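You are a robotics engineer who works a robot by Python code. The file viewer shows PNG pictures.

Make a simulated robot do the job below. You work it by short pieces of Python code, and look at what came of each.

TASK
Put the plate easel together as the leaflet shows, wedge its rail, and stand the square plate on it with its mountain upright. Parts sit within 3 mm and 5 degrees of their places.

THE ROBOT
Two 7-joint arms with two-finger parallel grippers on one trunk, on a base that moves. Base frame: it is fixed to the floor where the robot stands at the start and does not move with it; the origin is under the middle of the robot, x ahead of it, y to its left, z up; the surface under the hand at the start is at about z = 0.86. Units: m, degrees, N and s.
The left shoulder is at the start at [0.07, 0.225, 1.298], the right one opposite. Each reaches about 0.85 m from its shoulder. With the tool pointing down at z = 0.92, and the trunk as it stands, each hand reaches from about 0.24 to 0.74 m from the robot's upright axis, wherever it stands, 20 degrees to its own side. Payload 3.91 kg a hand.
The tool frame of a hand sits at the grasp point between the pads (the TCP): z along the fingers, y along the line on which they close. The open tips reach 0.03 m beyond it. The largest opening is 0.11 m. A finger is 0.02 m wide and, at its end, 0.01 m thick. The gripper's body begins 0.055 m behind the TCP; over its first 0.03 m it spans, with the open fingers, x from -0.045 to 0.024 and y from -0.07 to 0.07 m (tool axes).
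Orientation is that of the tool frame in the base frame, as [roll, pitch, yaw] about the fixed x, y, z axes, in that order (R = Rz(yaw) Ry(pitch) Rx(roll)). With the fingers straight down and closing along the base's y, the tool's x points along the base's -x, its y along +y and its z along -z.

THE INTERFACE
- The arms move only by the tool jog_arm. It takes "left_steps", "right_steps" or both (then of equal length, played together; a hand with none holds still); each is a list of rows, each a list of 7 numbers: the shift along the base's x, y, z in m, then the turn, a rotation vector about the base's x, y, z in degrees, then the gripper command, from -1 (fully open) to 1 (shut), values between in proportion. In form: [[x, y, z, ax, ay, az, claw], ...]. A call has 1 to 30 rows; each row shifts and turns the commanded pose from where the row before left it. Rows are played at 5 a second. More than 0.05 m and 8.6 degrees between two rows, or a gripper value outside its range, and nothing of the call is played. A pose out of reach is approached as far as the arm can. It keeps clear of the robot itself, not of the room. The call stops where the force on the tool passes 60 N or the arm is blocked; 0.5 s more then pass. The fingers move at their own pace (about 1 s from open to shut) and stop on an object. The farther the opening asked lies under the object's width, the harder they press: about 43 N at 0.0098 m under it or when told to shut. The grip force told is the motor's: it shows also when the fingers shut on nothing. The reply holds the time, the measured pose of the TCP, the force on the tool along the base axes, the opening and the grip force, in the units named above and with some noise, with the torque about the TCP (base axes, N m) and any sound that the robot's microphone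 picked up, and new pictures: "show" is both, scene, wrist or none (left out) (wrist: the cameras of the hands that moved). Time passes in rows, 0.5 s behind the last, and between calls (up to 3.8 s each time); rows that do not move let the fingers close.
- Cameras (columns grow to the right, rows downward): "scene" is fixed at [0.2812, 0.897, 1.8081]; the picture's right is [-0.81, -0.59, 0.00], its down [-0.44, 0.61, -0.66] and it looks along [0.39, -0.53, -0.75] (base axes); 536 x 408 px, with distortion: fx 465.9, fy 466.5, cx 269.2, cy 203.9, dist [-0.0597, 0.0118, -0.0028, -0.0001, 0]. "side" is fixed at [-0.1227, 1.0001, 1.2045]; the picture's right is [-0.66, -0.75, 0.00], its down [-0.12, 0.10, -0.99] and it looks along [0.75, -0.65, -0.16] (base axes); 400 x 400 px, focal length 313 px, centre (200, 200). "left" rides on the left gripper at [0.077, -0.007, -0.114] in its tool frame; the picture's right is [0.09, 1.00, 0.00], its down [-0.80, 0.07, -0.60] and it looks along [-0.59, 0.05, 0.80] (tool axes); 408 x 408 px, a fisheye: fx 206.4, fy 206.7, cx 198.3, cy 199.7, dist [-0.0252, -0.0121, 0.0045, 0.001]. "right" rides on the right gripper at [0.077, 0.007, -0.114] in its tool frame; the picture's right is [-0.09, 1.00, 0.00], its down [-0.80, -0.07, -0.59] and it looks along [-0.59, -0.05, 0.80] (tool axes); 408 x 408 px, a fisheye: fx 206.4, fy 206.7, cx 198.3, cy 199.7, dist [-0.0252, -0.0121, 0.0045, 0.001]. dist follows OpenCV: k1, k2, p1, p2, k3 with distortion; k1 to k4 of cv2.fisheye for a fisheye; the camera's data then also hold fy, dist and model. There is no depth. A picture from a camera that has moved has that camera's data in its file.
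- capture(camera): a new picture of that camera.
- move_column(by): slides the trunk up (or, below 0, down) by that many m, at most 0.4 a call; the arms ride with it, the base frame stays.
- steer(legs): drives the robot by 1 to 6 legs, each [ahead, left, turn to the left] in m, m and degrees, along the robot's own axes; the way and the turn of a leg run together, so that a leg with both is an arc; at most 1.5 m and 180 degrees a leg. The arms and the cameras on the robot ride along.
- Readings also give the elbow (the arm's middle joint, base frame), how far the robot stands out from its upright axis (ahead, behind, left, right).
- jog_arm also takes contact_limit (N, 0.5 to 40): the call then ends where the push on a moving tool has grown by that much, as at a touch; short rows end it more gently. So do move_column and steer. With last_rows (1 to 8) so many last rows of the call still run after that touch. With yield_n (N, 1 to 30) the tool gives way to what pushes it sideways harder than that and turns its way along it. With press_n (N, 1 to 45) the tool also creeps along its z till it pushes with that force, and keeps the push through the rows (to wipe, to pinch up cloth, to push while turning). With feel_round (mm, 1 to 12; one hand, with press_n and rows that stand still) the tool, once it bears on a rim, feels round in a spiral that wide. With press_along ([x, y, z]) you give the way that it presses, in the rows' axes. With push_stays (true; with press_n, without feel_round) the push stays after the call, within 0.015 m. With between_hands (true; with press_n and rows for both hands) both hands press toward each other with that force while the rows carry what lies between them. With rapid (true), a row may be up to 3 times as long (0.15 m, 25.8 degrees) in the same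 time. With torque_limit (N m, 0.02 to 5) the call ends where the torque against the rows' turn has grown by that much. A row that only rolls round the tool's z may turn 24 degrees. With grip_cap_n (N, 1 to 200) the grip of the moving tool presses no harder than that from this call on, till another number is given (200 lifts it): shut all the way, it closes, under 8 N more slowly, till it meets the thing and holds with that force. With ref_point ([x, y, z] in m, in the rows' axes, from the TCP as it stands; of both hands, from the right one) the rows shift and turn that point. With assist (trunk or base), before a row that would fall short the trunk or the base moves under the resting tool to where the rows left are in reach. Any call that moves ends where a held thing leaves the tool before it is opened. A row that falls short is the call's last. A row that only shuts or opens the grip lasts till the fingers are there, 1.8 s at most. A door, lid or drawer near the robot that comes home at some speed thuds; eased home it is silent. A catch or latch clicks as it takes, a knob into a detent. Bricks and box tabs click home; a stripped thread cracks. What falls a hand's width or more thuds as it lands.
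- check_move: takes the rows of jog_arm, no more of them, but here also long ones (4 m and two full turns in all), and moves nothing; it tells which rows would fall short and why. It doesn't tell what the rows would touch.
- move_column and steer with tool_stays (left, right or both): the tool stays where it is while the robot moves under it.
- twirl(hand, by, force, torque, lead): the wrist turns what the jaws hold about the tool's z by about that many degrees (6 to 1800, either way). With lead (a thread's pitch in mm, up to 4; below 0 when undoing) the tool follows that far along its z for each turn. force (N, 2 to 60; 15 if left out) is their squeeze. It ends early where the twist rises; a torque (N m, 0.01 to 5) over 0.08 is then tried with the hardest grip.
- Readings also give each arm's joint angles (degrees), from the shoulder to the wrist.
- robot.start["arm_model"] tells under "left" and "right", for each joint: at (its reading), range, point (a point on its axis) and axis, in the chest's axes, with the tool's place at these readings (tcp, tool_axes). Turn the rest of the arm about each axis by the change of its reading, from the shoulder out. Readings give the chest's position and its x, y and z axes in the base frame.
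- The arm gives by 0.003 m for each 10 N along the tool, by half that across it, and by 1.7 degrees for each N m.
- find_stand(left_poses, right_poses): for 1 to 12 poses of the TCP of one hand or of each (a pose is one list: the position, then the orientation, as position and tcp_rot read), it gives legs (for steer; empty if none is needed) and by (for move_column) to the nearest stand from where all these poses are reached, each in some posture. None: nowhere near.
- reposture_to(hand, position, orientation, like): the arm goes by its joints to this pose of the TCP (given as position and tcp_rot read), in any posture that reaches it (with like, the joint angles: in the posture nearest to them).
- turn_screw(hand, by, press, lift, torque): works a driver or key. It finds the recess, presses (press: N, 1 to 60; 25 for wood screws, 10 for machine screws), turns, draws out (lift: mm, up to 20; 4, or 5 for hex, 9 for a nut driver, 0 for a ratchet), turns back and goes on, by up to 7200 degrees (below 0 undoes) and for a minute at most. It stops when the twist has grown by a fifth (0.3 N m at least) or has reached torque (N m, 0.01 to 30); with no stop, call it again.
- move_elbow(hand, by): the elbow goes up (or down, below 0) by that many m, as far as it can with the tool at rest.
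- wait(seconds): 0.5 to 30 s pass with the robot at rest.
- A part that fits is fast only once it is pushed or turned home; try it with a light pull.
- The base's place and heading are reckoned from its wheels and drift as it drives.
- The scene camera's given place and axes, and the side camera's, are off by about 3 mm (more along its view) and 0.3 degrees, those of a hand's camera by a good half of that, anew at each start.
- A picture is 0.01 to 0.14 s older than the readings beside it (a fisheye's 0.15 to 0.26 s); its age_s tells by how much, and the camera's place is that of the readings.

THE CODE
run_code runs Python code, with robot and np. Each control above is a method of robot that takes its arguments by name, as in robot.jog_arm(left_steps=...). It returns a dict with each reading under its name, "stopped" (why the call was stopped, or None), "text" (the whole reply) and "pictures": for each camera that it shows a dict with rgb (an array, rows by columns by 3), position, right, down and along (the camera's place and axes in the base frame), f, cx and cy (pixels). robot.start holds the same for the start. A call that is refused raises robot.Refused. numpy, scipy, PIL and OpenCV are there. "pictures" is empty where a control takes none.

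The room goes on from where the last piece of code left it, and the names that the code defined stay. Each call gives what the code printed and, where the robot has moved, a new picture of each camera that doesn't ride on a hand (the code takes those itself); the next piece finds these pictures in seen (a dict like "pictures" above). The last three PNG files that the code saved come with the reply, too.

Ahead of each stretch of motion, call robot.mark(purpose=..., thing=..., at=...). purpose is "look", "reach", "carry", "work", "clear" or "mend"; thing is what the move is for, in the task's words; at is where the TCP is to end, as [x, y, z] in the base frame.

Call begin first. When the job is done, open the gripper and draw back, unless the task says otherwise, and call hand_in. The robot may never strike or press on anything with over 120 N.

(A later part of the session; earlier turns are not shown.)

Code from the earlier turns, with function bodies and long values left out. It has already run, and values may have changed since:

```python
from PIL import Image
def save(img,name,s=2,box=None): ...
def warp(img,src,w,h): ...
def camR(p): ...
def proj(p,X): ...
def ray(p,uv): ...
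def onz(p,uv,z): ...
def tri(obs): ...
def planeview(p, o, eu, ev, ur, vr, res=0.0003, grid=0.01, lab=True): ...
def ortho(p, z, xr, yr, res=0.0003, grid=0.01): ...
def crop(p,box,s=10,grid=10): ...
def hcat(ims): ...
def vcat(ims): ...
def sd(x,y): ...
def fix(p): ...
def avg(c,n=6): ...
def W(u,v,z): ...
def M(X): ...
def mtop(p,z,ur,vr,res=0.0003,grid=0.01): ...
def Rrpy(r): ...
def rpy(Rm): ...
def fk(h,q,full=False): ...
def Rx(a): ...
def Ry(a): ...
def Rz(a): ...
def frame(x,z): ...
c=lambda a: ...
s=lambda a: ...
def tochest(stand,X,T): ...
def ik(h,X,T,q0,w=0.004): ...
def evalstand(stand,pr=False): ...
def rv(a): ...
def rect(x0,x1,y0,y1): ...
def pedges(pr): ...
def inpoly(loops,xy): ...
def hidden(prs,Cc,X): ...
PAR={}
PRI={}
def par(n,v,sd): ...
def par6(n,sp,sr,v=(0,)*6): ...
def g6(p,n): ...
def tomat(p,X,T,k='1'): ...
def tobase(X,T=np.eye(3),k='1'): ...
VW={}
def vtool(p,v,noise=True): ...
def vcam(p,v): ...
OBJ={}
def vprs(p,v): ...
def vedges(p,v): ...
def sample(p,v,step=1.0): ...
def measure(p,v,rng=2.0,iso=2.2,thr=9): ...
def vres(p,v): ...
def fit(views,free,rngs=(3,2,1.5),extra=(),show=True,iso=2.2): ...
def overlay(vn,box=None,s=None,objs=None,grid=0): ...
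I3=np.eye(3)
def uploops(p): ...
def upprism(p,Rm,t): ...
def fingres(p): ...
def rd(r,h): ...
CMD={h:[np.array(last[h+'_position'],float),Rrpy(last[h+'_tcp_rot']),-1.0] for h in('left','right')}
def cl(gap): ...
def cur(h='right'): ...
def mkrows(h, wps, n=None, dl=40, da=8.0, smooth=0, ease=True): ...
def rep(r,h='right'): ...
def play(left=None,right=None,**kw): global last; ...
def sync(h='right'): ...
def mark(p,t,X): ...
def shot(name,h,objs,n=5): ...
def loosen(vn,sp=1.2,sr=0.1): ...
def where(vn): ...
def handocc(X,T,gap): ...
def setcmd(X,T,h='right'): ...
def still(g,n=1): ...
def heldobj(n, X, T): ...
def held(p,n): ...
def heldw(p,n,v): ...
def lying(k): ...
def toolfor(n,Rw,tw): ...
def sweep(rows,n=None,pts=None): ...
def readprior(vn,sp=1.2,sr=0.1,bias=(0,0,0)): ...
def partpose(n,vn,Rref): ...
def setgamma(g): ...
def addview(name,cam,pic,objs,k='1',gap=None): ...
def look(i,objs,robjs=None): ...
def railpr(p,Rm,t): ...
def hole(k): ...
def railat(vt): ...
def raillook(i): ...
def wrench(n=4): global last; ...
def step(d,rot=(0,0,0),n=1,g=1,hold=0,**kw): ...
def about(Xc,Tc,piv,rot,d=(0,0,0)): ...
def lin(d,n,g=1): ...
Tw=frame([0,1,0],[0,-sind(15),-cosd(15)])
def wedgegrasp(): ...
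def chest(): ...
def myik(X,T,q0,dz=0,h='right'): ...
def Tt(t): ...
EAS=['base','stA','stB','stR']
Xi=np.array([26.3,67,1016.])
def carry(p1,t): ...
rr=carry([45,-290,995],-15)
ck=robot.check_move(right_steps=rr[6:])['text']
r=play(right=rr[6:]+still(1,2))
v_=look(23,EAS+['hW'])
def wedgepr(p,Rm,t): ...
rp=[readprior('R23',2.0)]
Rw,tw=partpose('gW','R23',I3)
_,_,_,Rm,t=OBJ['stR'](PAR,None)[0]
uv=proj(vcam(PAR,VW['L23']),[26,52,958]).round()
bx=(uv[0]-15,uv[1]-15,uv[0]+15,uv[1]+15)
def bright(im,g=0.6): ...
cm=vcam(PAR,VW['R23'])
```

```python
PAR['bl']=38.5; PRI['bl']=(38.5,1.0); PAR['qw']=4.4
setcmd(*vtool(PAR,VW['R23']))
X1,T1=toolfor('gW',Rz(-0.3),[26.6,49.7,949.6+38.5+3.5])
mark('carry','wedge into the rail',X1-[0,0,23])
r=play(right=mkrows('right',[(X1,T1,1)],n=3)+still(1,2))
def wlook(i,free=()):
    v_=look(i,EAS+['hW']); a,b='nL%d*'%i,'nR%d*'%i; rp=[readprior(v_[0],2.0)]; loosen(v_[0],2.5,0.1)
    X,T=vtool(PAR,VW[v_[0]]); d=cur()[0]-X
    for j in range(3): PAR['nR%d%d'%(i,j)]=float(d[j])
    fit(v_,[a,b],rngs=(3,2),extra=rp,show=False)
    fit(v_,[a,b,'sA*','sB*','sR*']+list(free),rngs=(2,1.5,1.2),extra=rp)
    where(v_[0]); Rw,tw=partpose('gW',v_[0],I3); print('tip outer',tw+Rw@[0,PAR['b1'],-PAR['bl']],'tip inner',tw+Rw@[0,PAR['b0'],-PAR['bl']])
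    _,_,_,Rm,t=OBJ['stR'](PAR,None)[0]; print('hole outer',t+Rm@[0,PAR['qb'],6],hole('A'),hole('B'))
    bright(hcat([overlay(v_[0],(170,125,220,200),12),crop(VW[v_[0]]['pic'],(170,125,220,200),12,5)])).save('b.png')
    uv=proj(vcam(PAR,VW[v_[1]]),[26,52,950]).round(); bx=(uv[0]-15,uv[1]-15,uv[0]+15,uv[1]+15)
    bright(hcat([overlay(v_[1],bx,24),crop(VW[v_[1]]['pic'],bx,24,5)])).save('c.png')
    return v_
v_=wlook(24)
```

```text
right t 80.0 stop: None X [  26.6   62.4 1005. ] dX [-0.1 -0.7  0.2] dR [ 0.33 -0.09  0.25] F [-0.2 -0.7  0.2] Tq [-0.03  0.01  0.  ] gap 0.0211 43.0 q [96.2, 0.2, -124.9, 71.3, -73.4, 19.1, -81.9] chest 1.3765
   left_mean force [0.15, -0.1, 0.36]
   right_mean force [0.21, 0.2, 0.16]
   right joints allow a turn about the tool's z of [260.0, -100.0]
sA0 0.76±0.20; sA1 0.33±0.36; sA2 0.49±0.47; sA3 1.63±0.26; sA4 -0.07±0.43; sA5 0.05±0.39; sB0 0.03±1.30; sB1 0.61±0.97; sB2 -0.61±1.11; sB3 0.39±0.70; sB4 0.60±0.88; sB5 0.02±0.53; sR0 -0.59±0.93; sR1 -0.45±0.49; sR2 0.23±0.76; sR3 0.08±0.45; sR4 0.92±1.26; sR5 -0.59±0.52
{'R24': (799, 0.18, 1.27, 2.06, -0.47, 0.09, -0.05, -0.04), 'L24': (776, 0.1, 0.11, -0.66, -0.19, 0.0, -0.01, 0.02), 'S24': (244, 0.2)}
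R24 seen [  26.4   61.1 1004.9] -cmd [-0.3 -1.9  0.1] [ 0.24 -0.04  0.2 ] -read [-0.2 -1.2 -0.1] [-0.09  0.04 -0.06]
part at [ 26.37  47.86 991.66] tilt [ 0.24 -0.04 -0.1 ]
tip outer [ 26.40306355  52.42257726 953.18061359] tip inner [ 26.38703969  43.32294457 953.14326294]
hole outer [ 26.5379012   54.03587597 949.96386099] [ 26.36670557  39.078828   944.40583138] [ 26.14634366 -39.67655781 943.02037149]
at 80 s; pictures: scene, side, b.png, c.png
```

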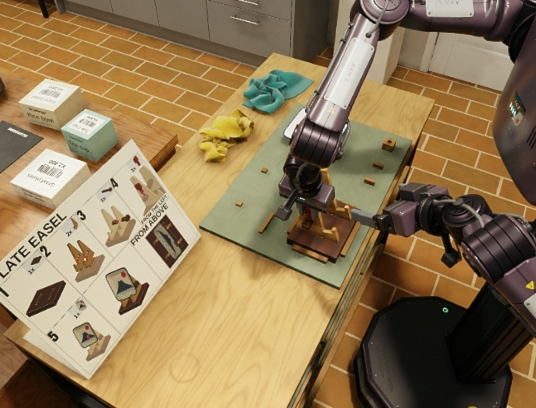

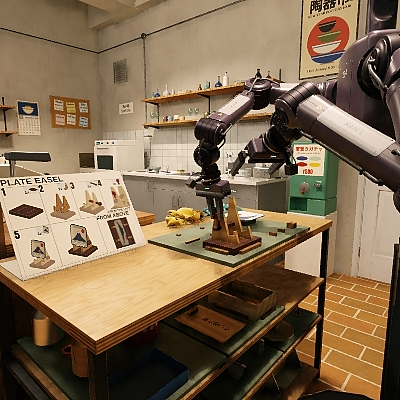

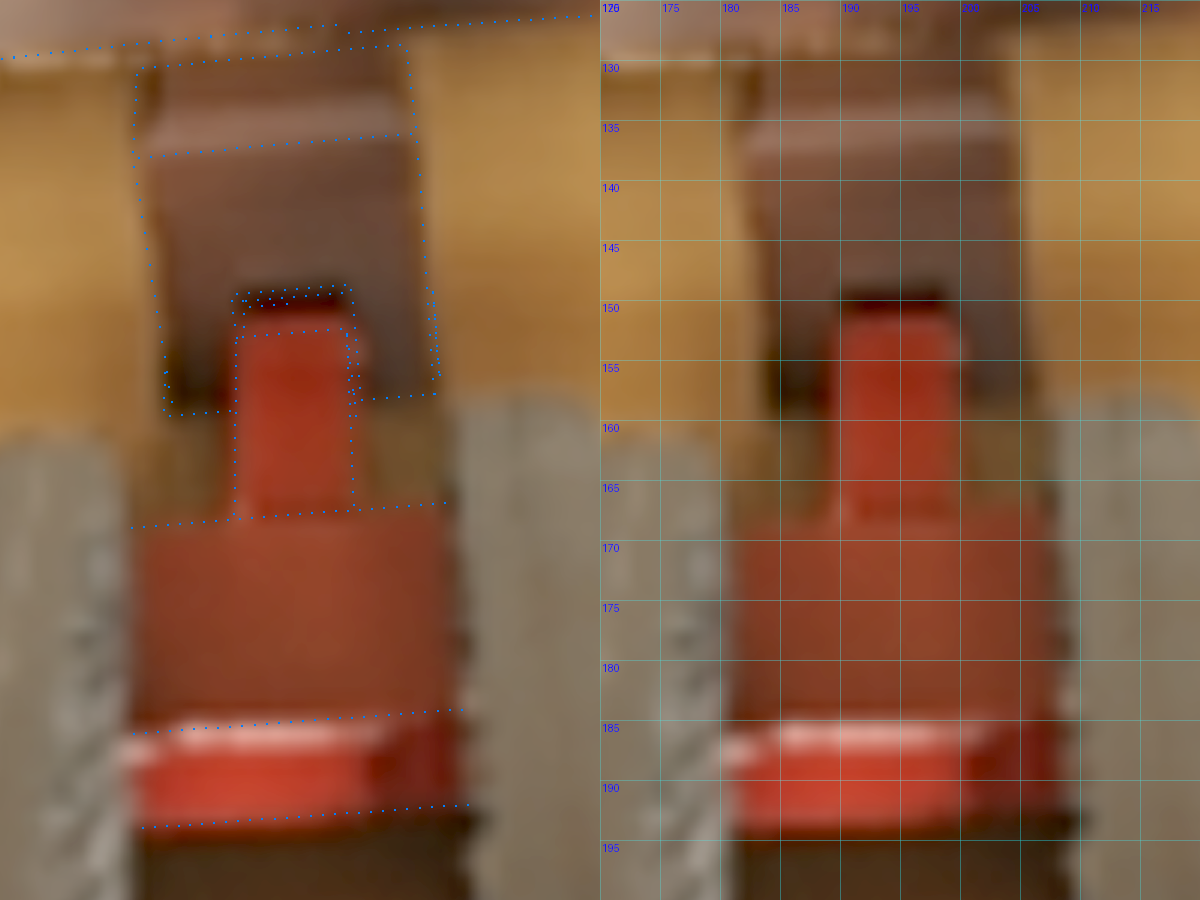

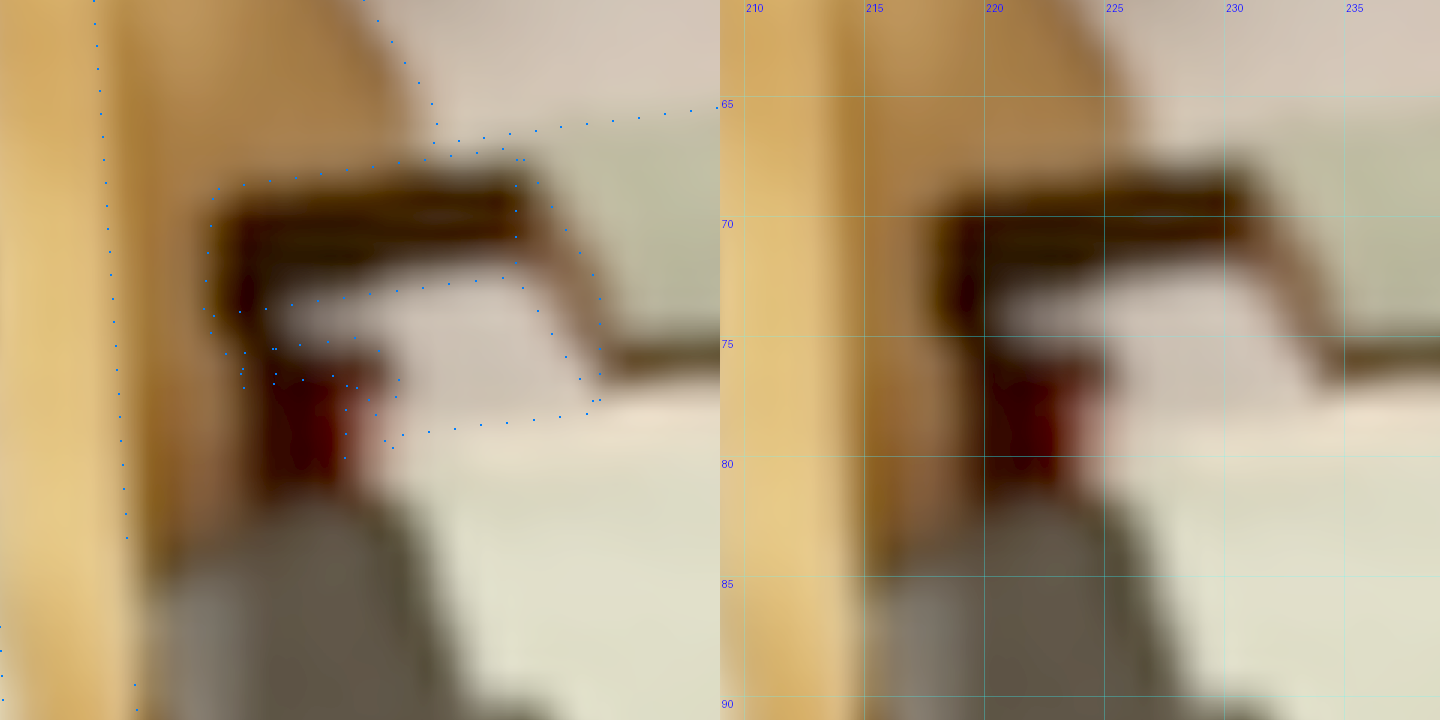

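```python
setcmd(*vtool(PAR,VW['R24']))
mark('work','wedge into the rail',cur()[0]+[0.1,0.5,-23])
r=play(right=lin([0.1,0.45,-1.5],1)+lin([0,0,-21.5],11),contact_limit=4); print([l for l in r['text'].split('\n') if 'sound' in l or 'click' in l])
last=robot.wait(seconds=0.5); rep(last)
v_=wlook(25)
```

```text
right t 81.2 stop: stopped in row 3 (right hand): the force on the tool changed by as much as was asked; the commanded pose now lies on the row's line, as far along as the tool got X [  27.4   61.8 1003.9] dX [ 0.9  0.2 22. ] dR [-0.31 -0.04 -0.04] F [ 0.3  0.5 -0.4] Tq [-0.    0.04  0.  ] gap 0.0211 42.7 q [96.0, -0.3, -125.2, 70.3, -73.6, 19.4, -82.2] chest 1.3765
   right joints allow a turn about the tool's z of [260.0, -100.0]
   stopped in row 3 (right hand) the force on the tool changed by as much as was asked; the commanded pose now lies on the row's line, as far along as the tool got
[]
right t 81.7 stop: None X [  27.2   61.9 1003.8] dX [-0.2  0.  -0.1] dR [0. 0. 0.] F [ 0.5 -0.2 -0.5] Tq [-0.02  0.    0.  ] gap 0.0211 42.9 q [96.0, -0.4, -125.2, 70.3, -73.6, 19.4, -82.2] chest 1.3765
   left_mean force [0.29, -0.16, 0.34]
   right_mean force [-0.11, 0.16, 0.13]
sA0 0.62±0.27; sA1 -0.02±0.36; sA2 0.31±0.51; sA3 1.10±0.24; sA4 0.11±0.53; sA5 -0.29±0.41; sB0 -0.01±1.34; sB1 0.56±1.01; sB2 -0.59±1.11; sB3 0.34±0.72; sB4 0.58±0.91; sB5 -0.01±0.54; sR0 -0.67±0.97; sR1 -0.21±0.49; sR2 0.30±0.78; sR3 -0.03±0.47; sR4 0.71±1.27; sR5 -0.78±0.54
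{'R25': (755, 0.11, 0.53, 1.84, 0.69, 0.05, -0.04, -0.02), 'L25': (772, 0.1, 0.13, -0.49, -0.06, -0.01, -0.02, 0.01), 'S25': (257, 0.2)}
R25 seen [  27.7   61.9 1003.7] -cmd [ 0.2  0.  -0.2] [-0.03  0.02 -0.06] -read [ 0.4  0.  -0.1] [-0.03  0.02 -0.06]
part at [ 27.61  48.5  990.54] tilt [-0.1  -0.07 -0.21]
tip outer [ 27.67282549  52.82632262 952.0328487 ] tip inner [ 27.64021196  43.7266726  952.04936393]
hole outer [ 26.76728483  54.28123064 949.83958348] [ 26.35457353  38.99273585 944.15214956] [ 26.09849339 -39.70826257 943.05101288]
at 82 s; pictures: scene, side, b.png, c.png
```

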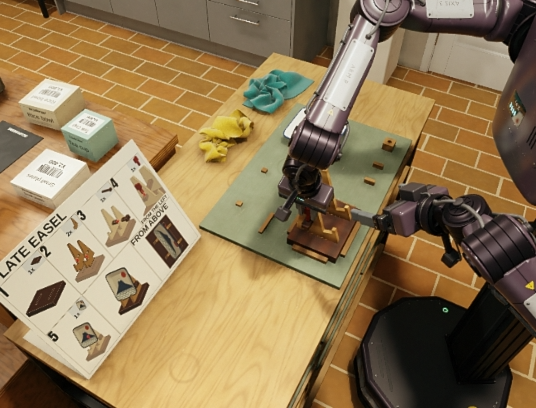

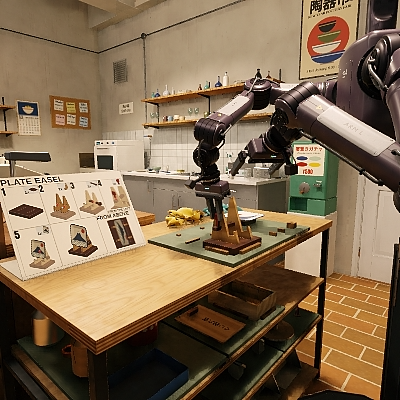

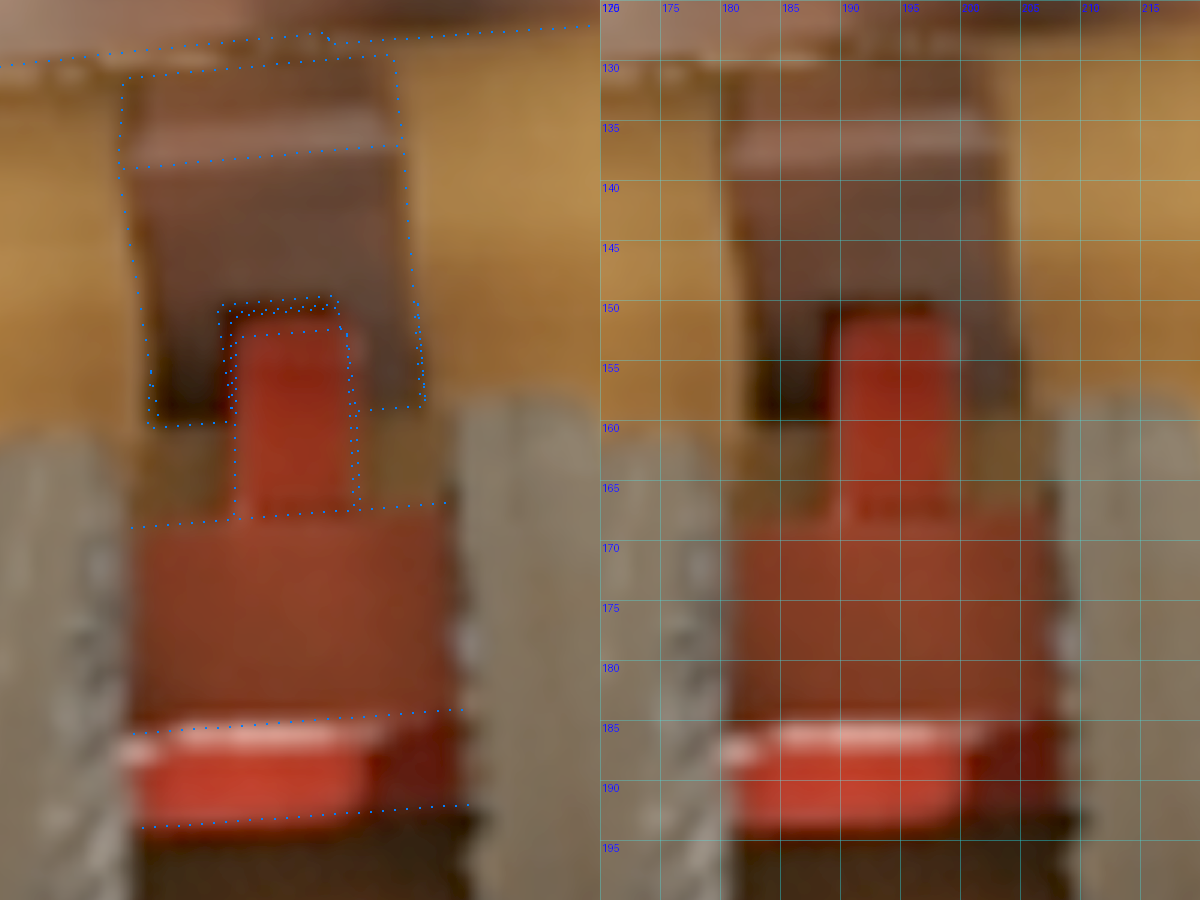

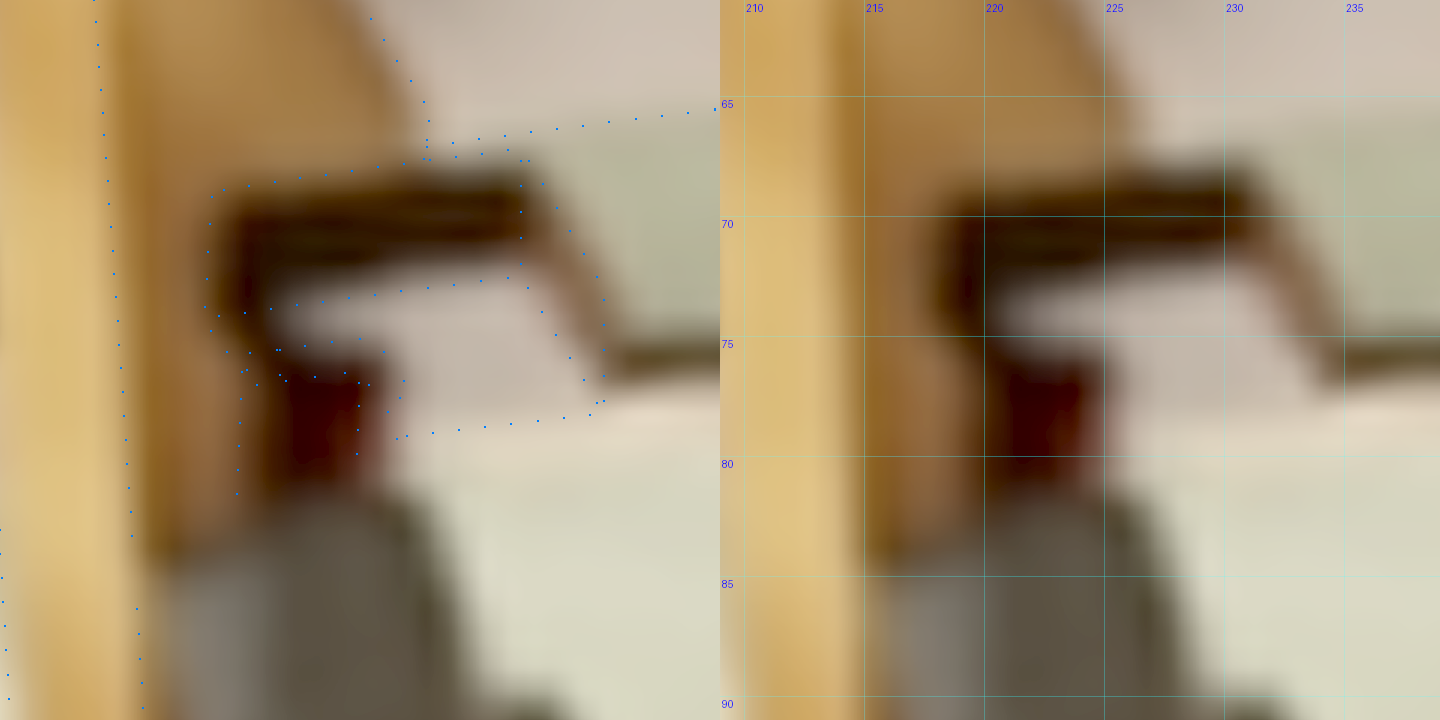

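```python
setcmd(*vtool(PAR,VW['R25'])); PAR['bl']=40.3
r=play(right=lin([-1.0,0,0],1)+still(1,2))
v_=wlook(26)
```

```text
right t 82.4 stop: None X [  26.3   62.9 1004.2] dX [-0.4  1.1  0.5] dR [ 0.03 -0.11  0.09] F [-0.1  0.6 -0.9] Tq [0.01 0.03 0.  ] gap 0.0211 43.3 q [95.9, -0.3, -125.2, 70.5, -73.5, 19.3, -82.0] chest 1.3765
   left_mean force [-0.17, -0.18, -0.03]
   right_mean force [0.39, 0.07, -0.22]
   right joints allow a turn about the tool's z of [260.0, -100.0]
sA0 0.91±0.36; sA1 0.05±0.38; sA2 0.52±0.55; sA3 1.07±0.26; sA4 -0.31±0.65; sA5 -0.03±0.47; sB0 0.02±1.35; sB1 0.57±1.03; sB2 -0.52±1.11; sB3 0.43±0.73; sB4 0.63±0.92; sB5 -0.06±0.54; sR0 -0.61±0.96; sR1 -0.36±0.49; sR2 0.38±0.78; sR3 -0.07±0.47; sR4 0.69±1.27; sR5 -0.67±0.53
{'R26': (735, 0.18, 1.03, 1.4, 0.24, 0.0, -0.04, -0.02), 'L26': (764, 0.1, 0.04, -0.52, -0.0, -0.01, -0.01, 0.01), 'S26': (263, 0.21)}
R26 seen [  26.9   61.9 1003.5] -cmd [ 0.3  0.  -0.2] [ 0.04 -0.09  0.02] -read [ 0.7 -1.  -0.7] [ 0.01  0.02 -0.07]
part at [ 26.93  48.53 990.3 ] tilt [-0.06 -0.16 -0.19]
tip outer [ 27.05550483  52.88243191 949.99123983] tip inner [ 27.02604366  43.78276138 950.00100128]
hole outer [ 26.61963082  54.13796175 949.85686549] [ 26.32642114  39.2020653  944.55271061] [ 26.15780655 -39.79765128 943.09724786]
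at 82 s; pictures: scene, side, b.png, c.png
```

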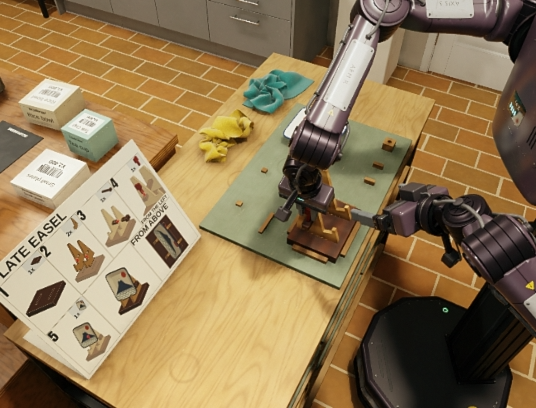

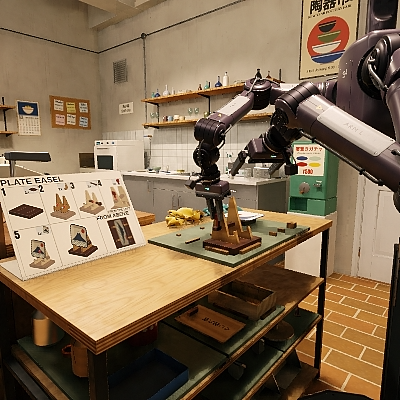

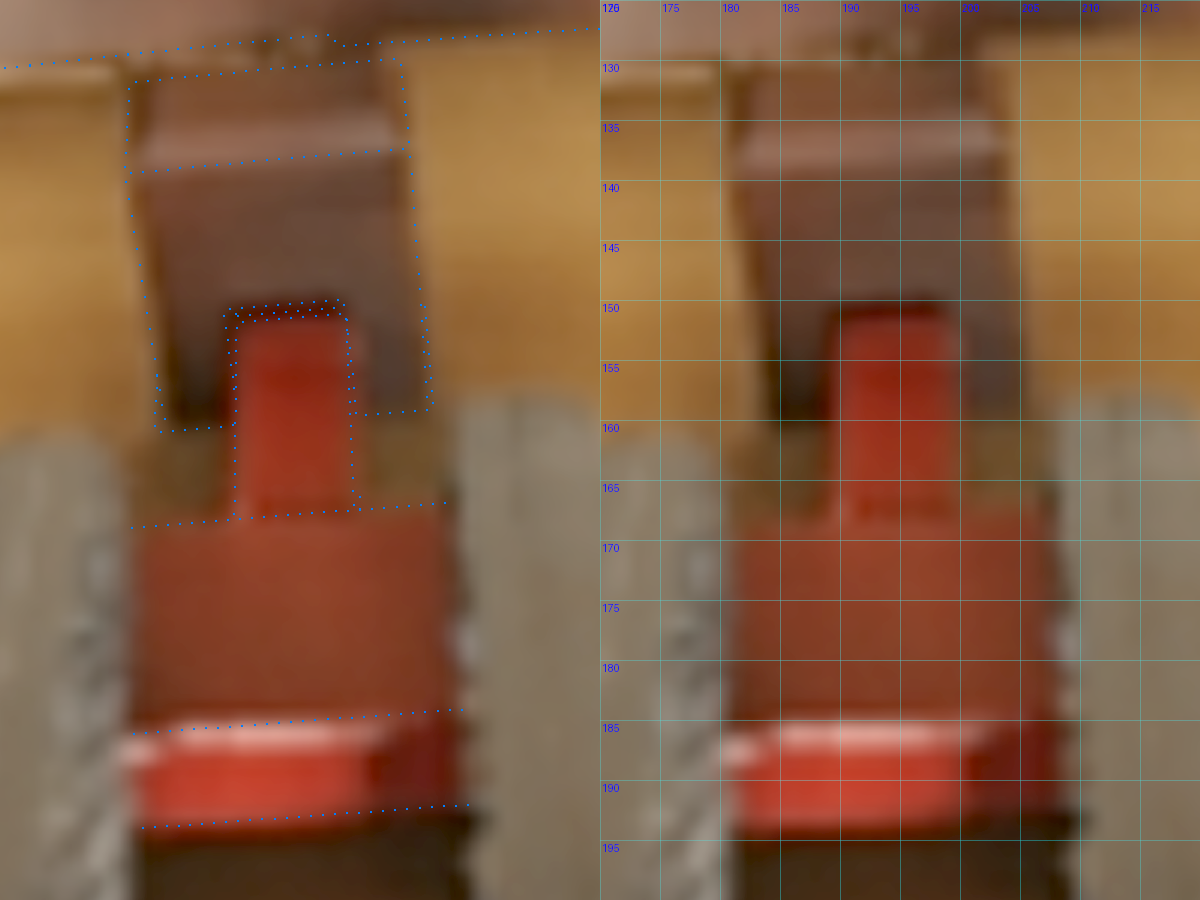

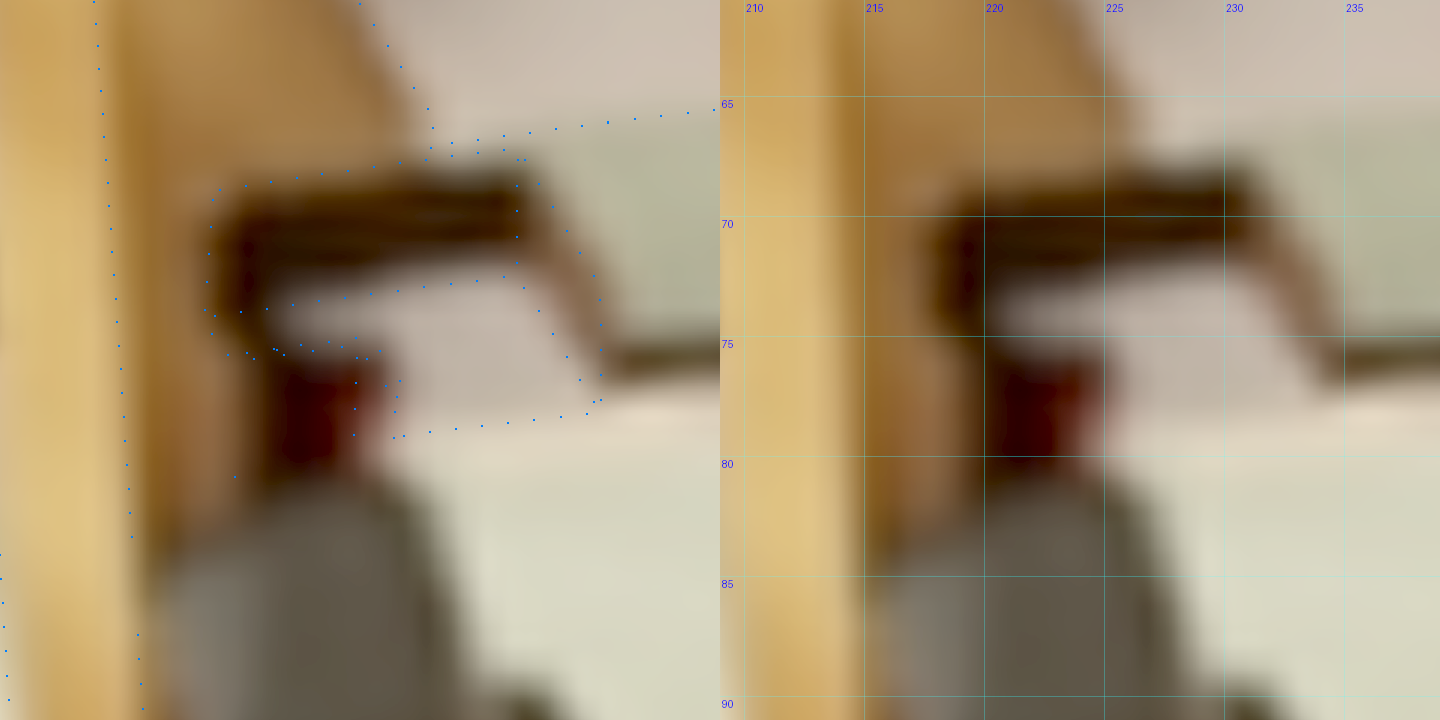

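```python
setcmd(*vtool(PAR,VW['R26']))
r=play(right=lin([-0.75,0.1,0],1)+still(1,1)+lin([0,0,-4],4)+lin([0,0.3,-17.5],9),contact_limit=5); print([l for l in r['text'].split('\n') if 'sound' in l or 'click' in l])
last=robot.wait(seconds=0.5); rep(last)
v_=wlook(27)
```

```text
right t 85.9 stop: None X [ 26.2  62.1 981.9] dX [-0.  -0.2 -0.1] dR [-0.01  0.07  0.04] F [ 0.3 -1.  -0.4] Tq [0.01 0.01 0.03] gap 0.0211 42.7 q [93.4, -1.3, -126.3, 68.4, -72.1, 18.3, -82.2] chest 1.3765
   right joints allow a turn about the tool's z of [260.0, -100.0]
[]
right t 86.4 stop: None X [ 26.3  62.1 981.9] dX [ 0.1 -0.2 -0.1] dR [-0.01  0.07  0.04] F [-0.6 -0.1  0.8] Tq [ 0.01  0.03 -0.01] gap 0.0211 43.0 q [93.4, -1.3, -126.3, 68.4, -72.1, 18.3, -82.2] chest 1.3765
   left_mean force [0.11, 0.12, -0.17]
   right_mean force [-0.05, -0.07, 0.17]
sA0 0.54±0.17; sA1 -0.18±0.31; sA2 0.76±0.39; sA3 1.80±0.26; sA4 -0.61±0.38; sA5 0.10±0.33; sB0 0.14±1.39; sB1 0.46±1.07; sB2 -0.47±1.09; sB3 0.21±0.73; sB4 0.38±0.92; sB5 0.01±0.53; sR0 -0.77±1.09; sR1 -0.70±0.73; sR2 0.45±0.80; sR3 0.27±0.54; sR4 0.41±1.30; sR5 -0.08±0.60
{'R27': (799, 0.19, -0.6, 2.57, -0.24, 0.05, -0.01, -0.06), 'L27': (738, 0.1, 0.04, -0.61, 0.04, -0.0, -0.01, 0.02), 'S27': (210, 0.21)}
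R27 seen [ 25.8  61.5 982.9] -cmd [-0.4 -0.8  0.9] [-0.05  0.03 -0.02] -read [-0.5 -0.6  1. ] [-0.04 -0.04 -0.06]
part at [ 25.72  48.15 969.7 ] tilt [-0.11 -0.12 -0.2 ]
tip outer [ 25.82661719  52.47577211 929.39600148] tip inner [ 25.79443331  43.37612275 929.41368928]
hole outer [ 25.40410661  53.76999894 950.51498507] [ 25.71772447  38.46021208 944.90862078] [ 26.08524251 -39.69477663 943.2622673 ]
at 86 s; pictures: scene, side, b.png, c.png
```

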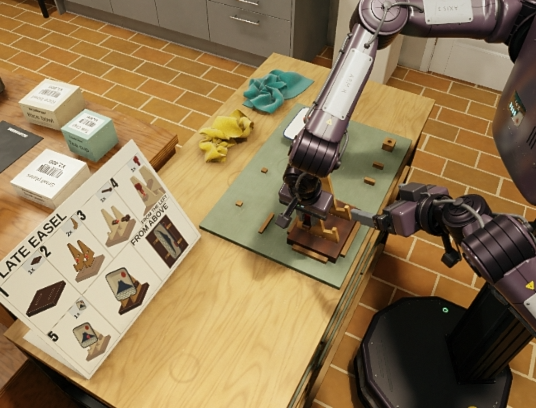

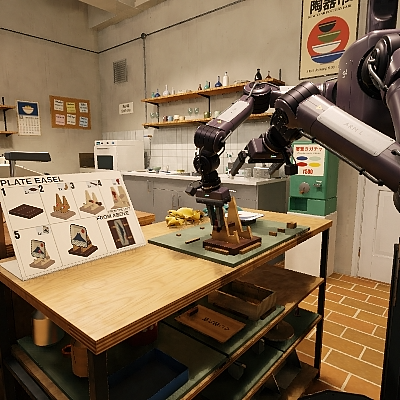

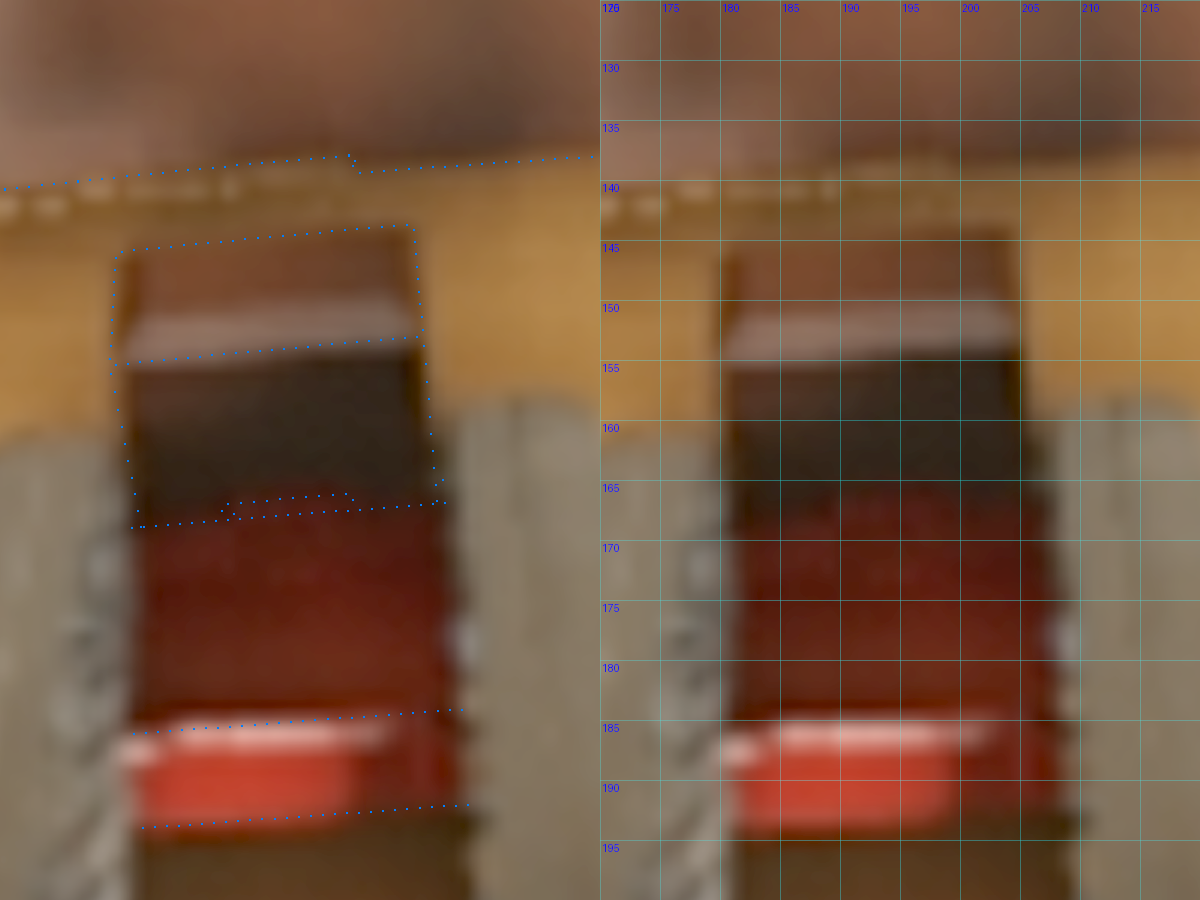

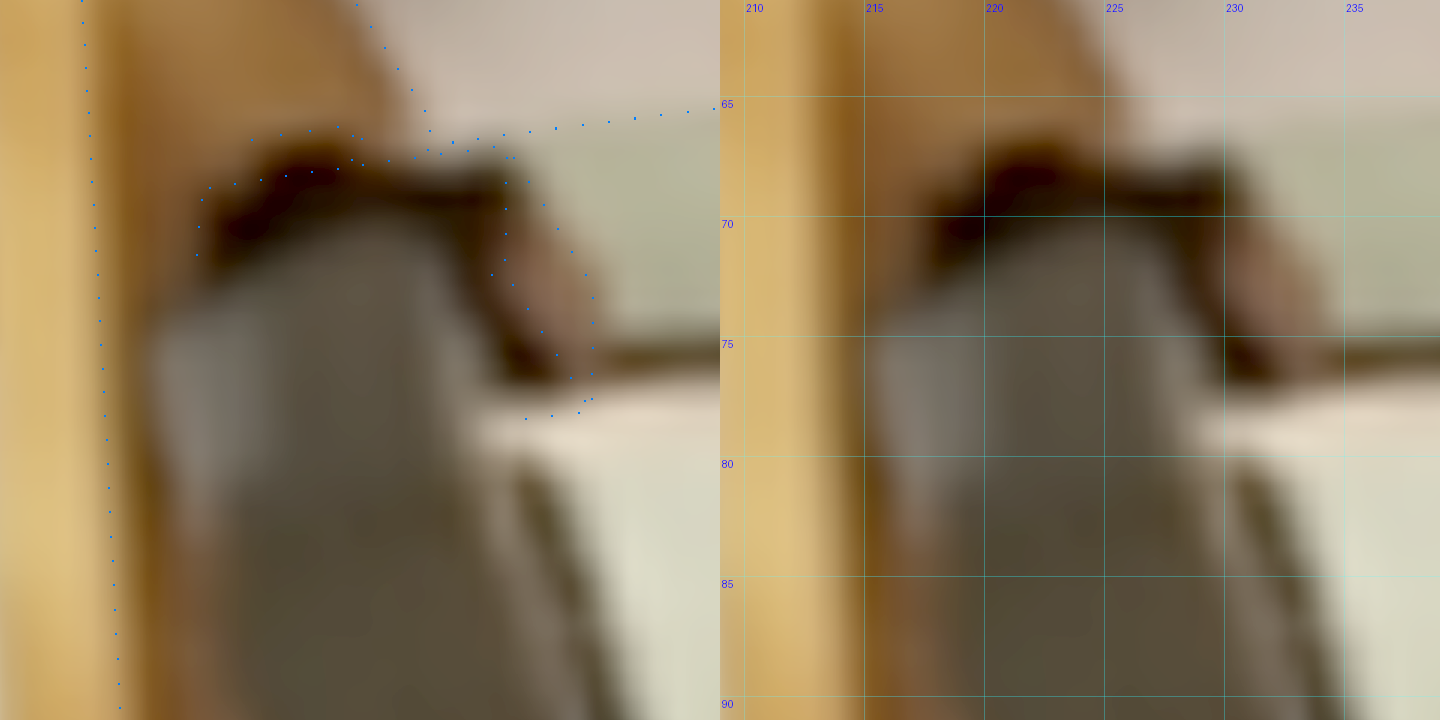

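```python
setcmd(*vtool(PAR,VW['R27']))
mark('work','wedge, pressed home',cur()[0]+[0.2,1.6,-1])
r=play(right=lin([0.2,1.6,0],2)+still(1,1)+lin([0,0,-3.5],3)+still(1,2)); print([l for l in r['text'].split('\n') if 'sound' in l or 'click' in l])
r=play(right=lin([0,0,-3.5],3)+still(1,2)); print([l for l in r['text'].split('\n') if 'sound' in l or 'click' in l])
keep=[x.copy() if hasattr(x,'copy') else x for x in CMD['right']]; sync()
v_=wlook(28); CMD['right']=keep
hcat([overlay('L28',s=7),crop(avg('side'),(185,165,270,260),8,0)]).save('a.png')
```

```text
right t 88.0 stop: None X [ 24.9  63.3 981.6] dX [-1.   0.2  2.2] dR [-0.16  0.13  0.03] F [ 0.8 -0.8  7.1] Tq [-0.08  0.04 -0.02] gap 0.0211 43.1 q [93.1, -1.9, -126.5, 67.3, -72.2, 18.7, -82.5] chest 1.3779
   left_mean force [0.33, -0.03, 0.13]
   right_mean force [0.28, -0.33, 6.84]
   right joints allow a turn about the tool's z of [260.0, -100.0]
[]
right t 89.1 stop: None X [ 23.8  63.8 981.8] dX [-2.2  0.7  5.9] dR [-0.46  0.04 -0.04] F [ 0.2  0.7 16. ] Tq [-0.25  0.07 -0.01] gap 0.0211 43.3 q [92.9, -2.4, -126.7, 66.6, -72.3, 18.9, -82.8] chest 1.3771
   left_mean force [0.12, 0.56, 0.14]
   right_mean force [-0.49, 0.55, 16.43]
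   right joints allow a turn about the tool's z of [260.0, -100.0]
[]
sA0 0.07±0.29; sA1 -0.12±0.39; sA2 0.30±0.42; sA3 -0.32±0.32; sA4 0.23±0.53; sA5 -0.16±0.45; sB0 0.44±1.29; sB1 0.16±0.93; sB2 0.69±1.03; sB3 -1.47±0.58; sB4 -0.08±0.86; sB5 -0.15±0.50; sR0 0.27±1.25; sR1 -0.36±1.12; sR2 1.37±1.02; sR3 -0.86±0.90; sR4 -0.20±1.38; sR5 0.46±0.68
{'R28': (687, 0.18, 1.17, 1.25, -1.18, -0.01, 0.01, -0.05), 'L28': (714, 0.1, -0.0, -1.81, 0.43, -0.02, -0.01, -0.02), 'S28': (232, 0.3)}
R28 seen [ 25.2  64.1 981.6] -cmd [ 1.4  0.2 -0.2] [ 0.04 -0.08 -0.07] -read [ 1.4  0.2 -0.2] [ 0.04 -0.08 -0.07]
part at [ 25.12  50.6  968.51] tilt [-0.53 -0.17 -0.31]
tip outer [ 25.25544548  54.62308158 928.16927119] tip inner [ 25.20540592  45.52388527 928.25347077]
hole outer [ 25.45022547  54.21254307 949.47876199] [ 25.90595279  40.05271947 944.09955883] [ 26.03198731 -38.76317691 944.61268997]
at 89 s; pictures: scene, side, b.png, c.png, a.png
```

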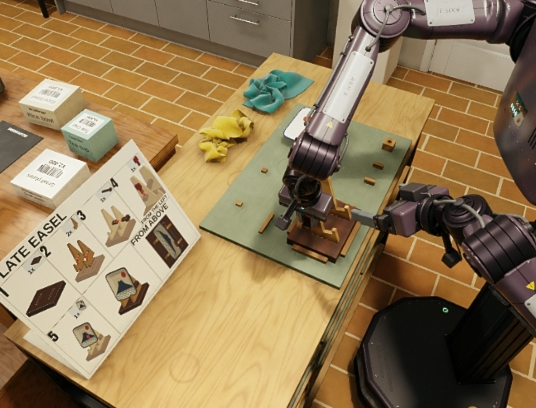

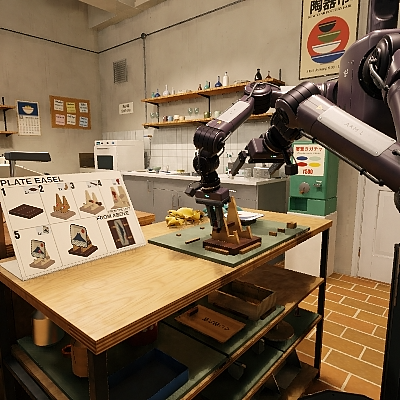

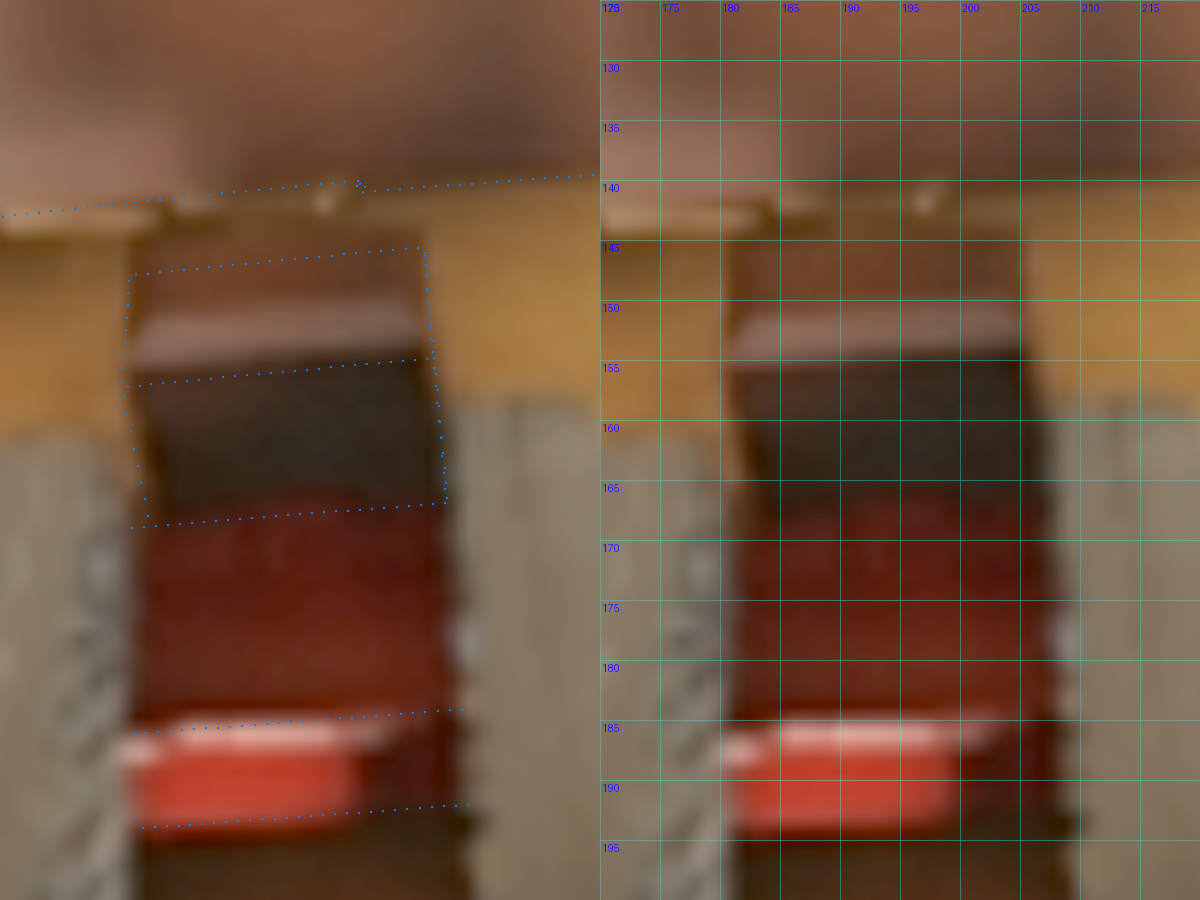

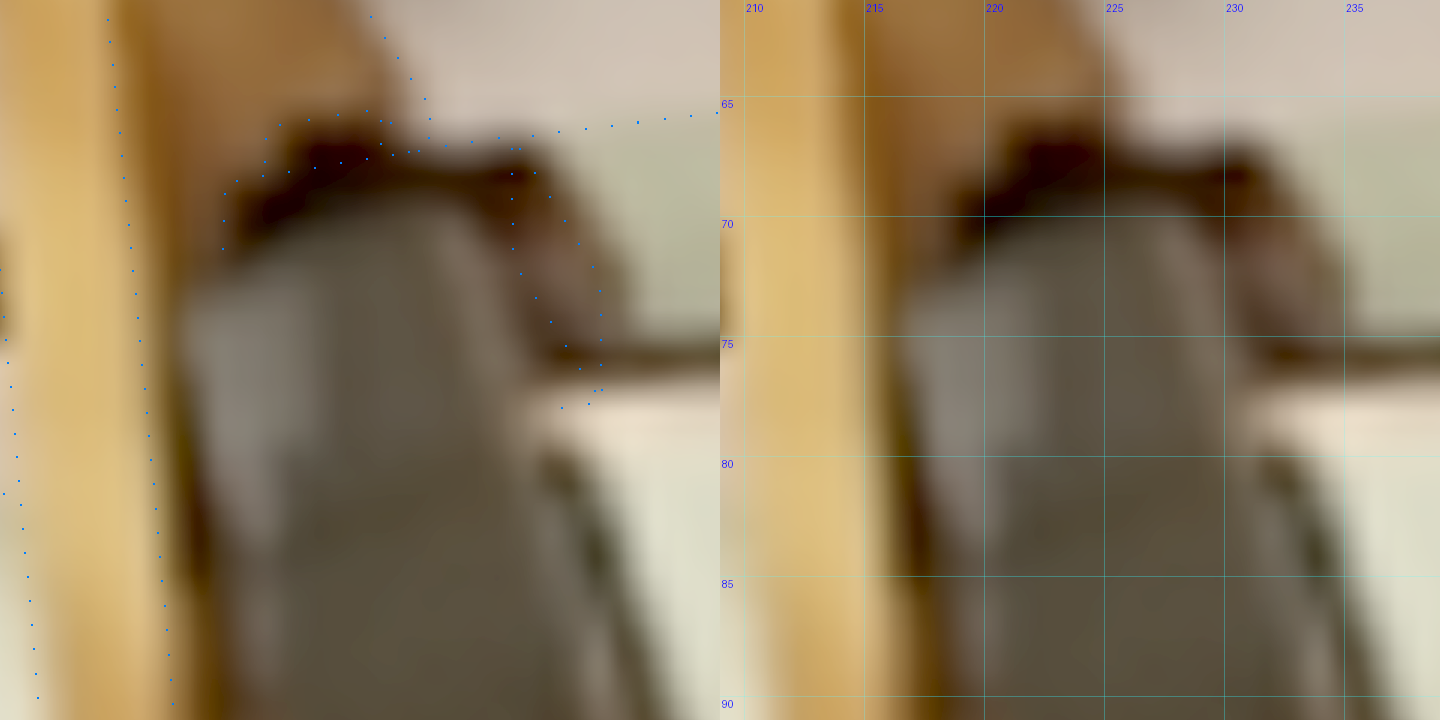

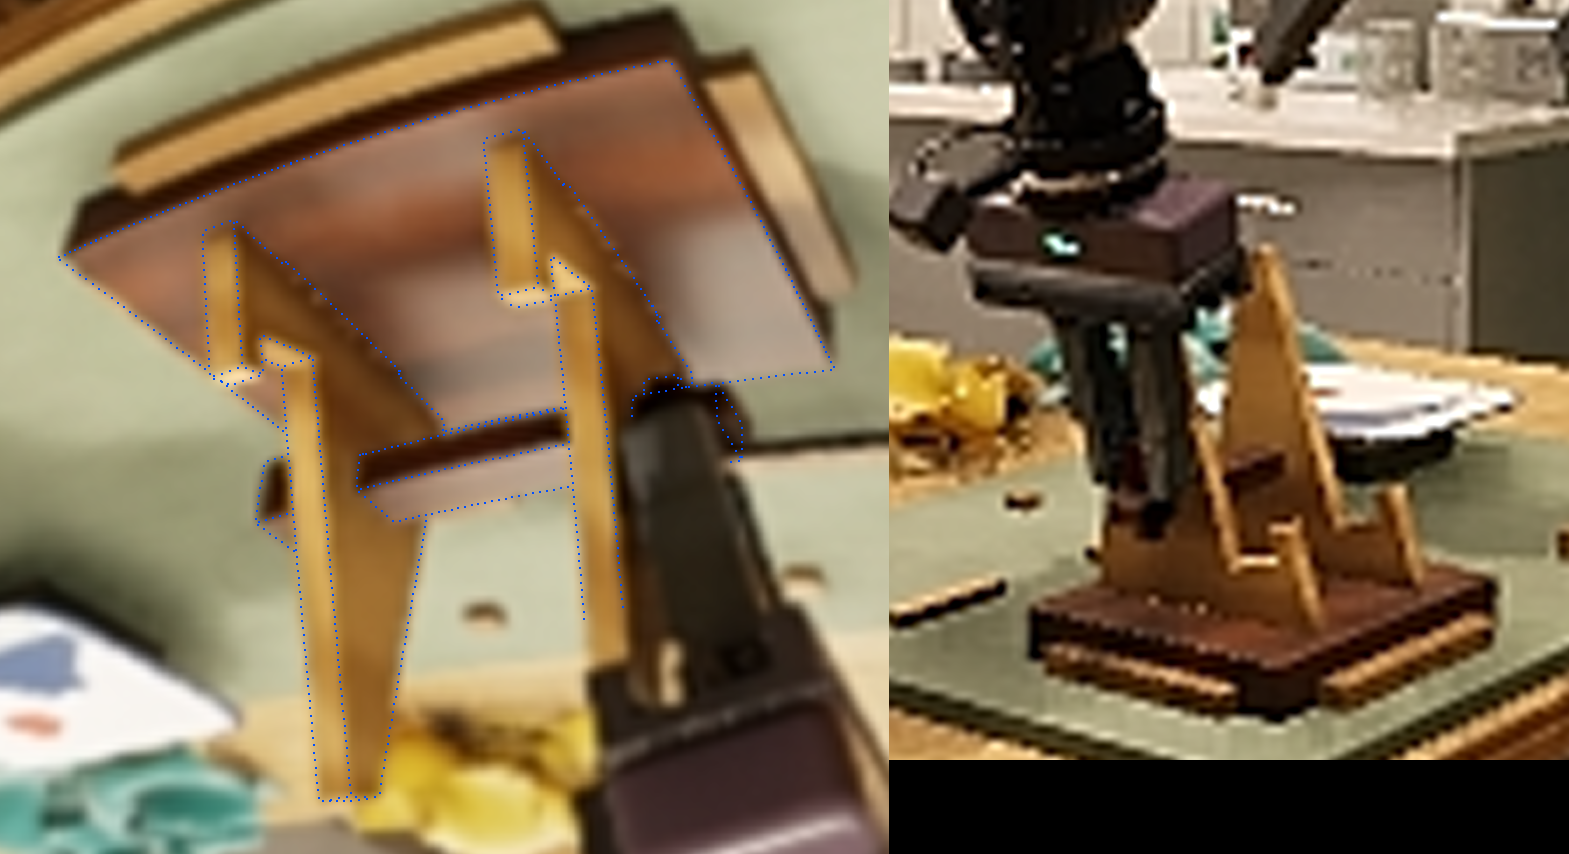

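```python
mark('work','wedge, light pull',cur()[0]+[0,-0.3,8])
r=play(right=lin([0.3,-0.3,5.7],2)+lin([0,0,2.6],3)+still(1,3)); print([l for l in r['text'].split('\n') if 'sound' in l or 'click' in l])
v_=wlook(29)
bright(hcat([crop(VW[n]['pic'],(172,130,218,200),10,5) for n in('R27','R28','R29')])).save('b.png')
hcat([overlay('L29',s=7),crop(avg('side'),(185,165,270,260),8,0)]).save('a.png')
```

```text
right t 90.8 stop: None X [ 25.6  62.2 983. ] dX [-0.7 -0.6 -1.2] dR [ 0.14 -0.06 -0.02] F [-0.7 -0.6  0.1] Tq [ 0.    0.02 -0.02] gap 0.0211 43.3 q [93.4, -1.3, -126.3, 68.3, -72.1, 18.3, -82.3] chest 1.3775
   left_mean force [-0.29, 0.3, -0.22]
   right_mean force [-0.16, 0.28, 0.07]
   right joints allow a turn about the tool's z of [260.0, -100.0]
[]
sA0 0.74±0.19; sA1 0.18±0.32; sA2 1.16±0.39; sA3 1.41±0.26; sA4 -1.12±0.39; sA5 0.39±0.33; sB0 0.06±1.39; sB1 0.43±1.07; sB2 -0.47±1.09; sB3 0.20±0.71; sB4 0.39±0.90; sB5 -0.08±0.53; sR0 -0.81±1.08; sR1 -0.32±0.71; sR2 0.44±0.80; sR3 0.15±0.53; sR4 0.35±1.29; sR5 -0.35±0.58
{'R29': (776, 0.12, 1.32, 0.85, 0.28, 0.12, -0.01, -0.05), 'L29': (728, 0.1, -0.27, -0.7, -0.82, -0.01, 0.01, 0.03), 'S29': (240, 0.26)}
R29 seen [ 26.   61.8 983.3] -cmd [-0.2 -1.  -0.9] [ 0.03 -0.08 -0.04] -read [ 0.4 -0.4  0.3] [-0.11 -0.03 -0.03]
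part at [ 26.    48.47 970.09] tilt [-0.08 -0.21 -0.25]
tip outer [ 26.16366601  52.8145693  929.78001783] tip inner [ 26.12441917  43.7149391  929.7925403 ]
hole outer [ 25.84266345  54.16663097 950.2962228 ] [ 25.52353816  39.23554079 945.5404944 ] [ 26.01913773 -39.75761828 943.25224847]
at 91 s; pictures: scene, side, c.png, b.png, a.png
```

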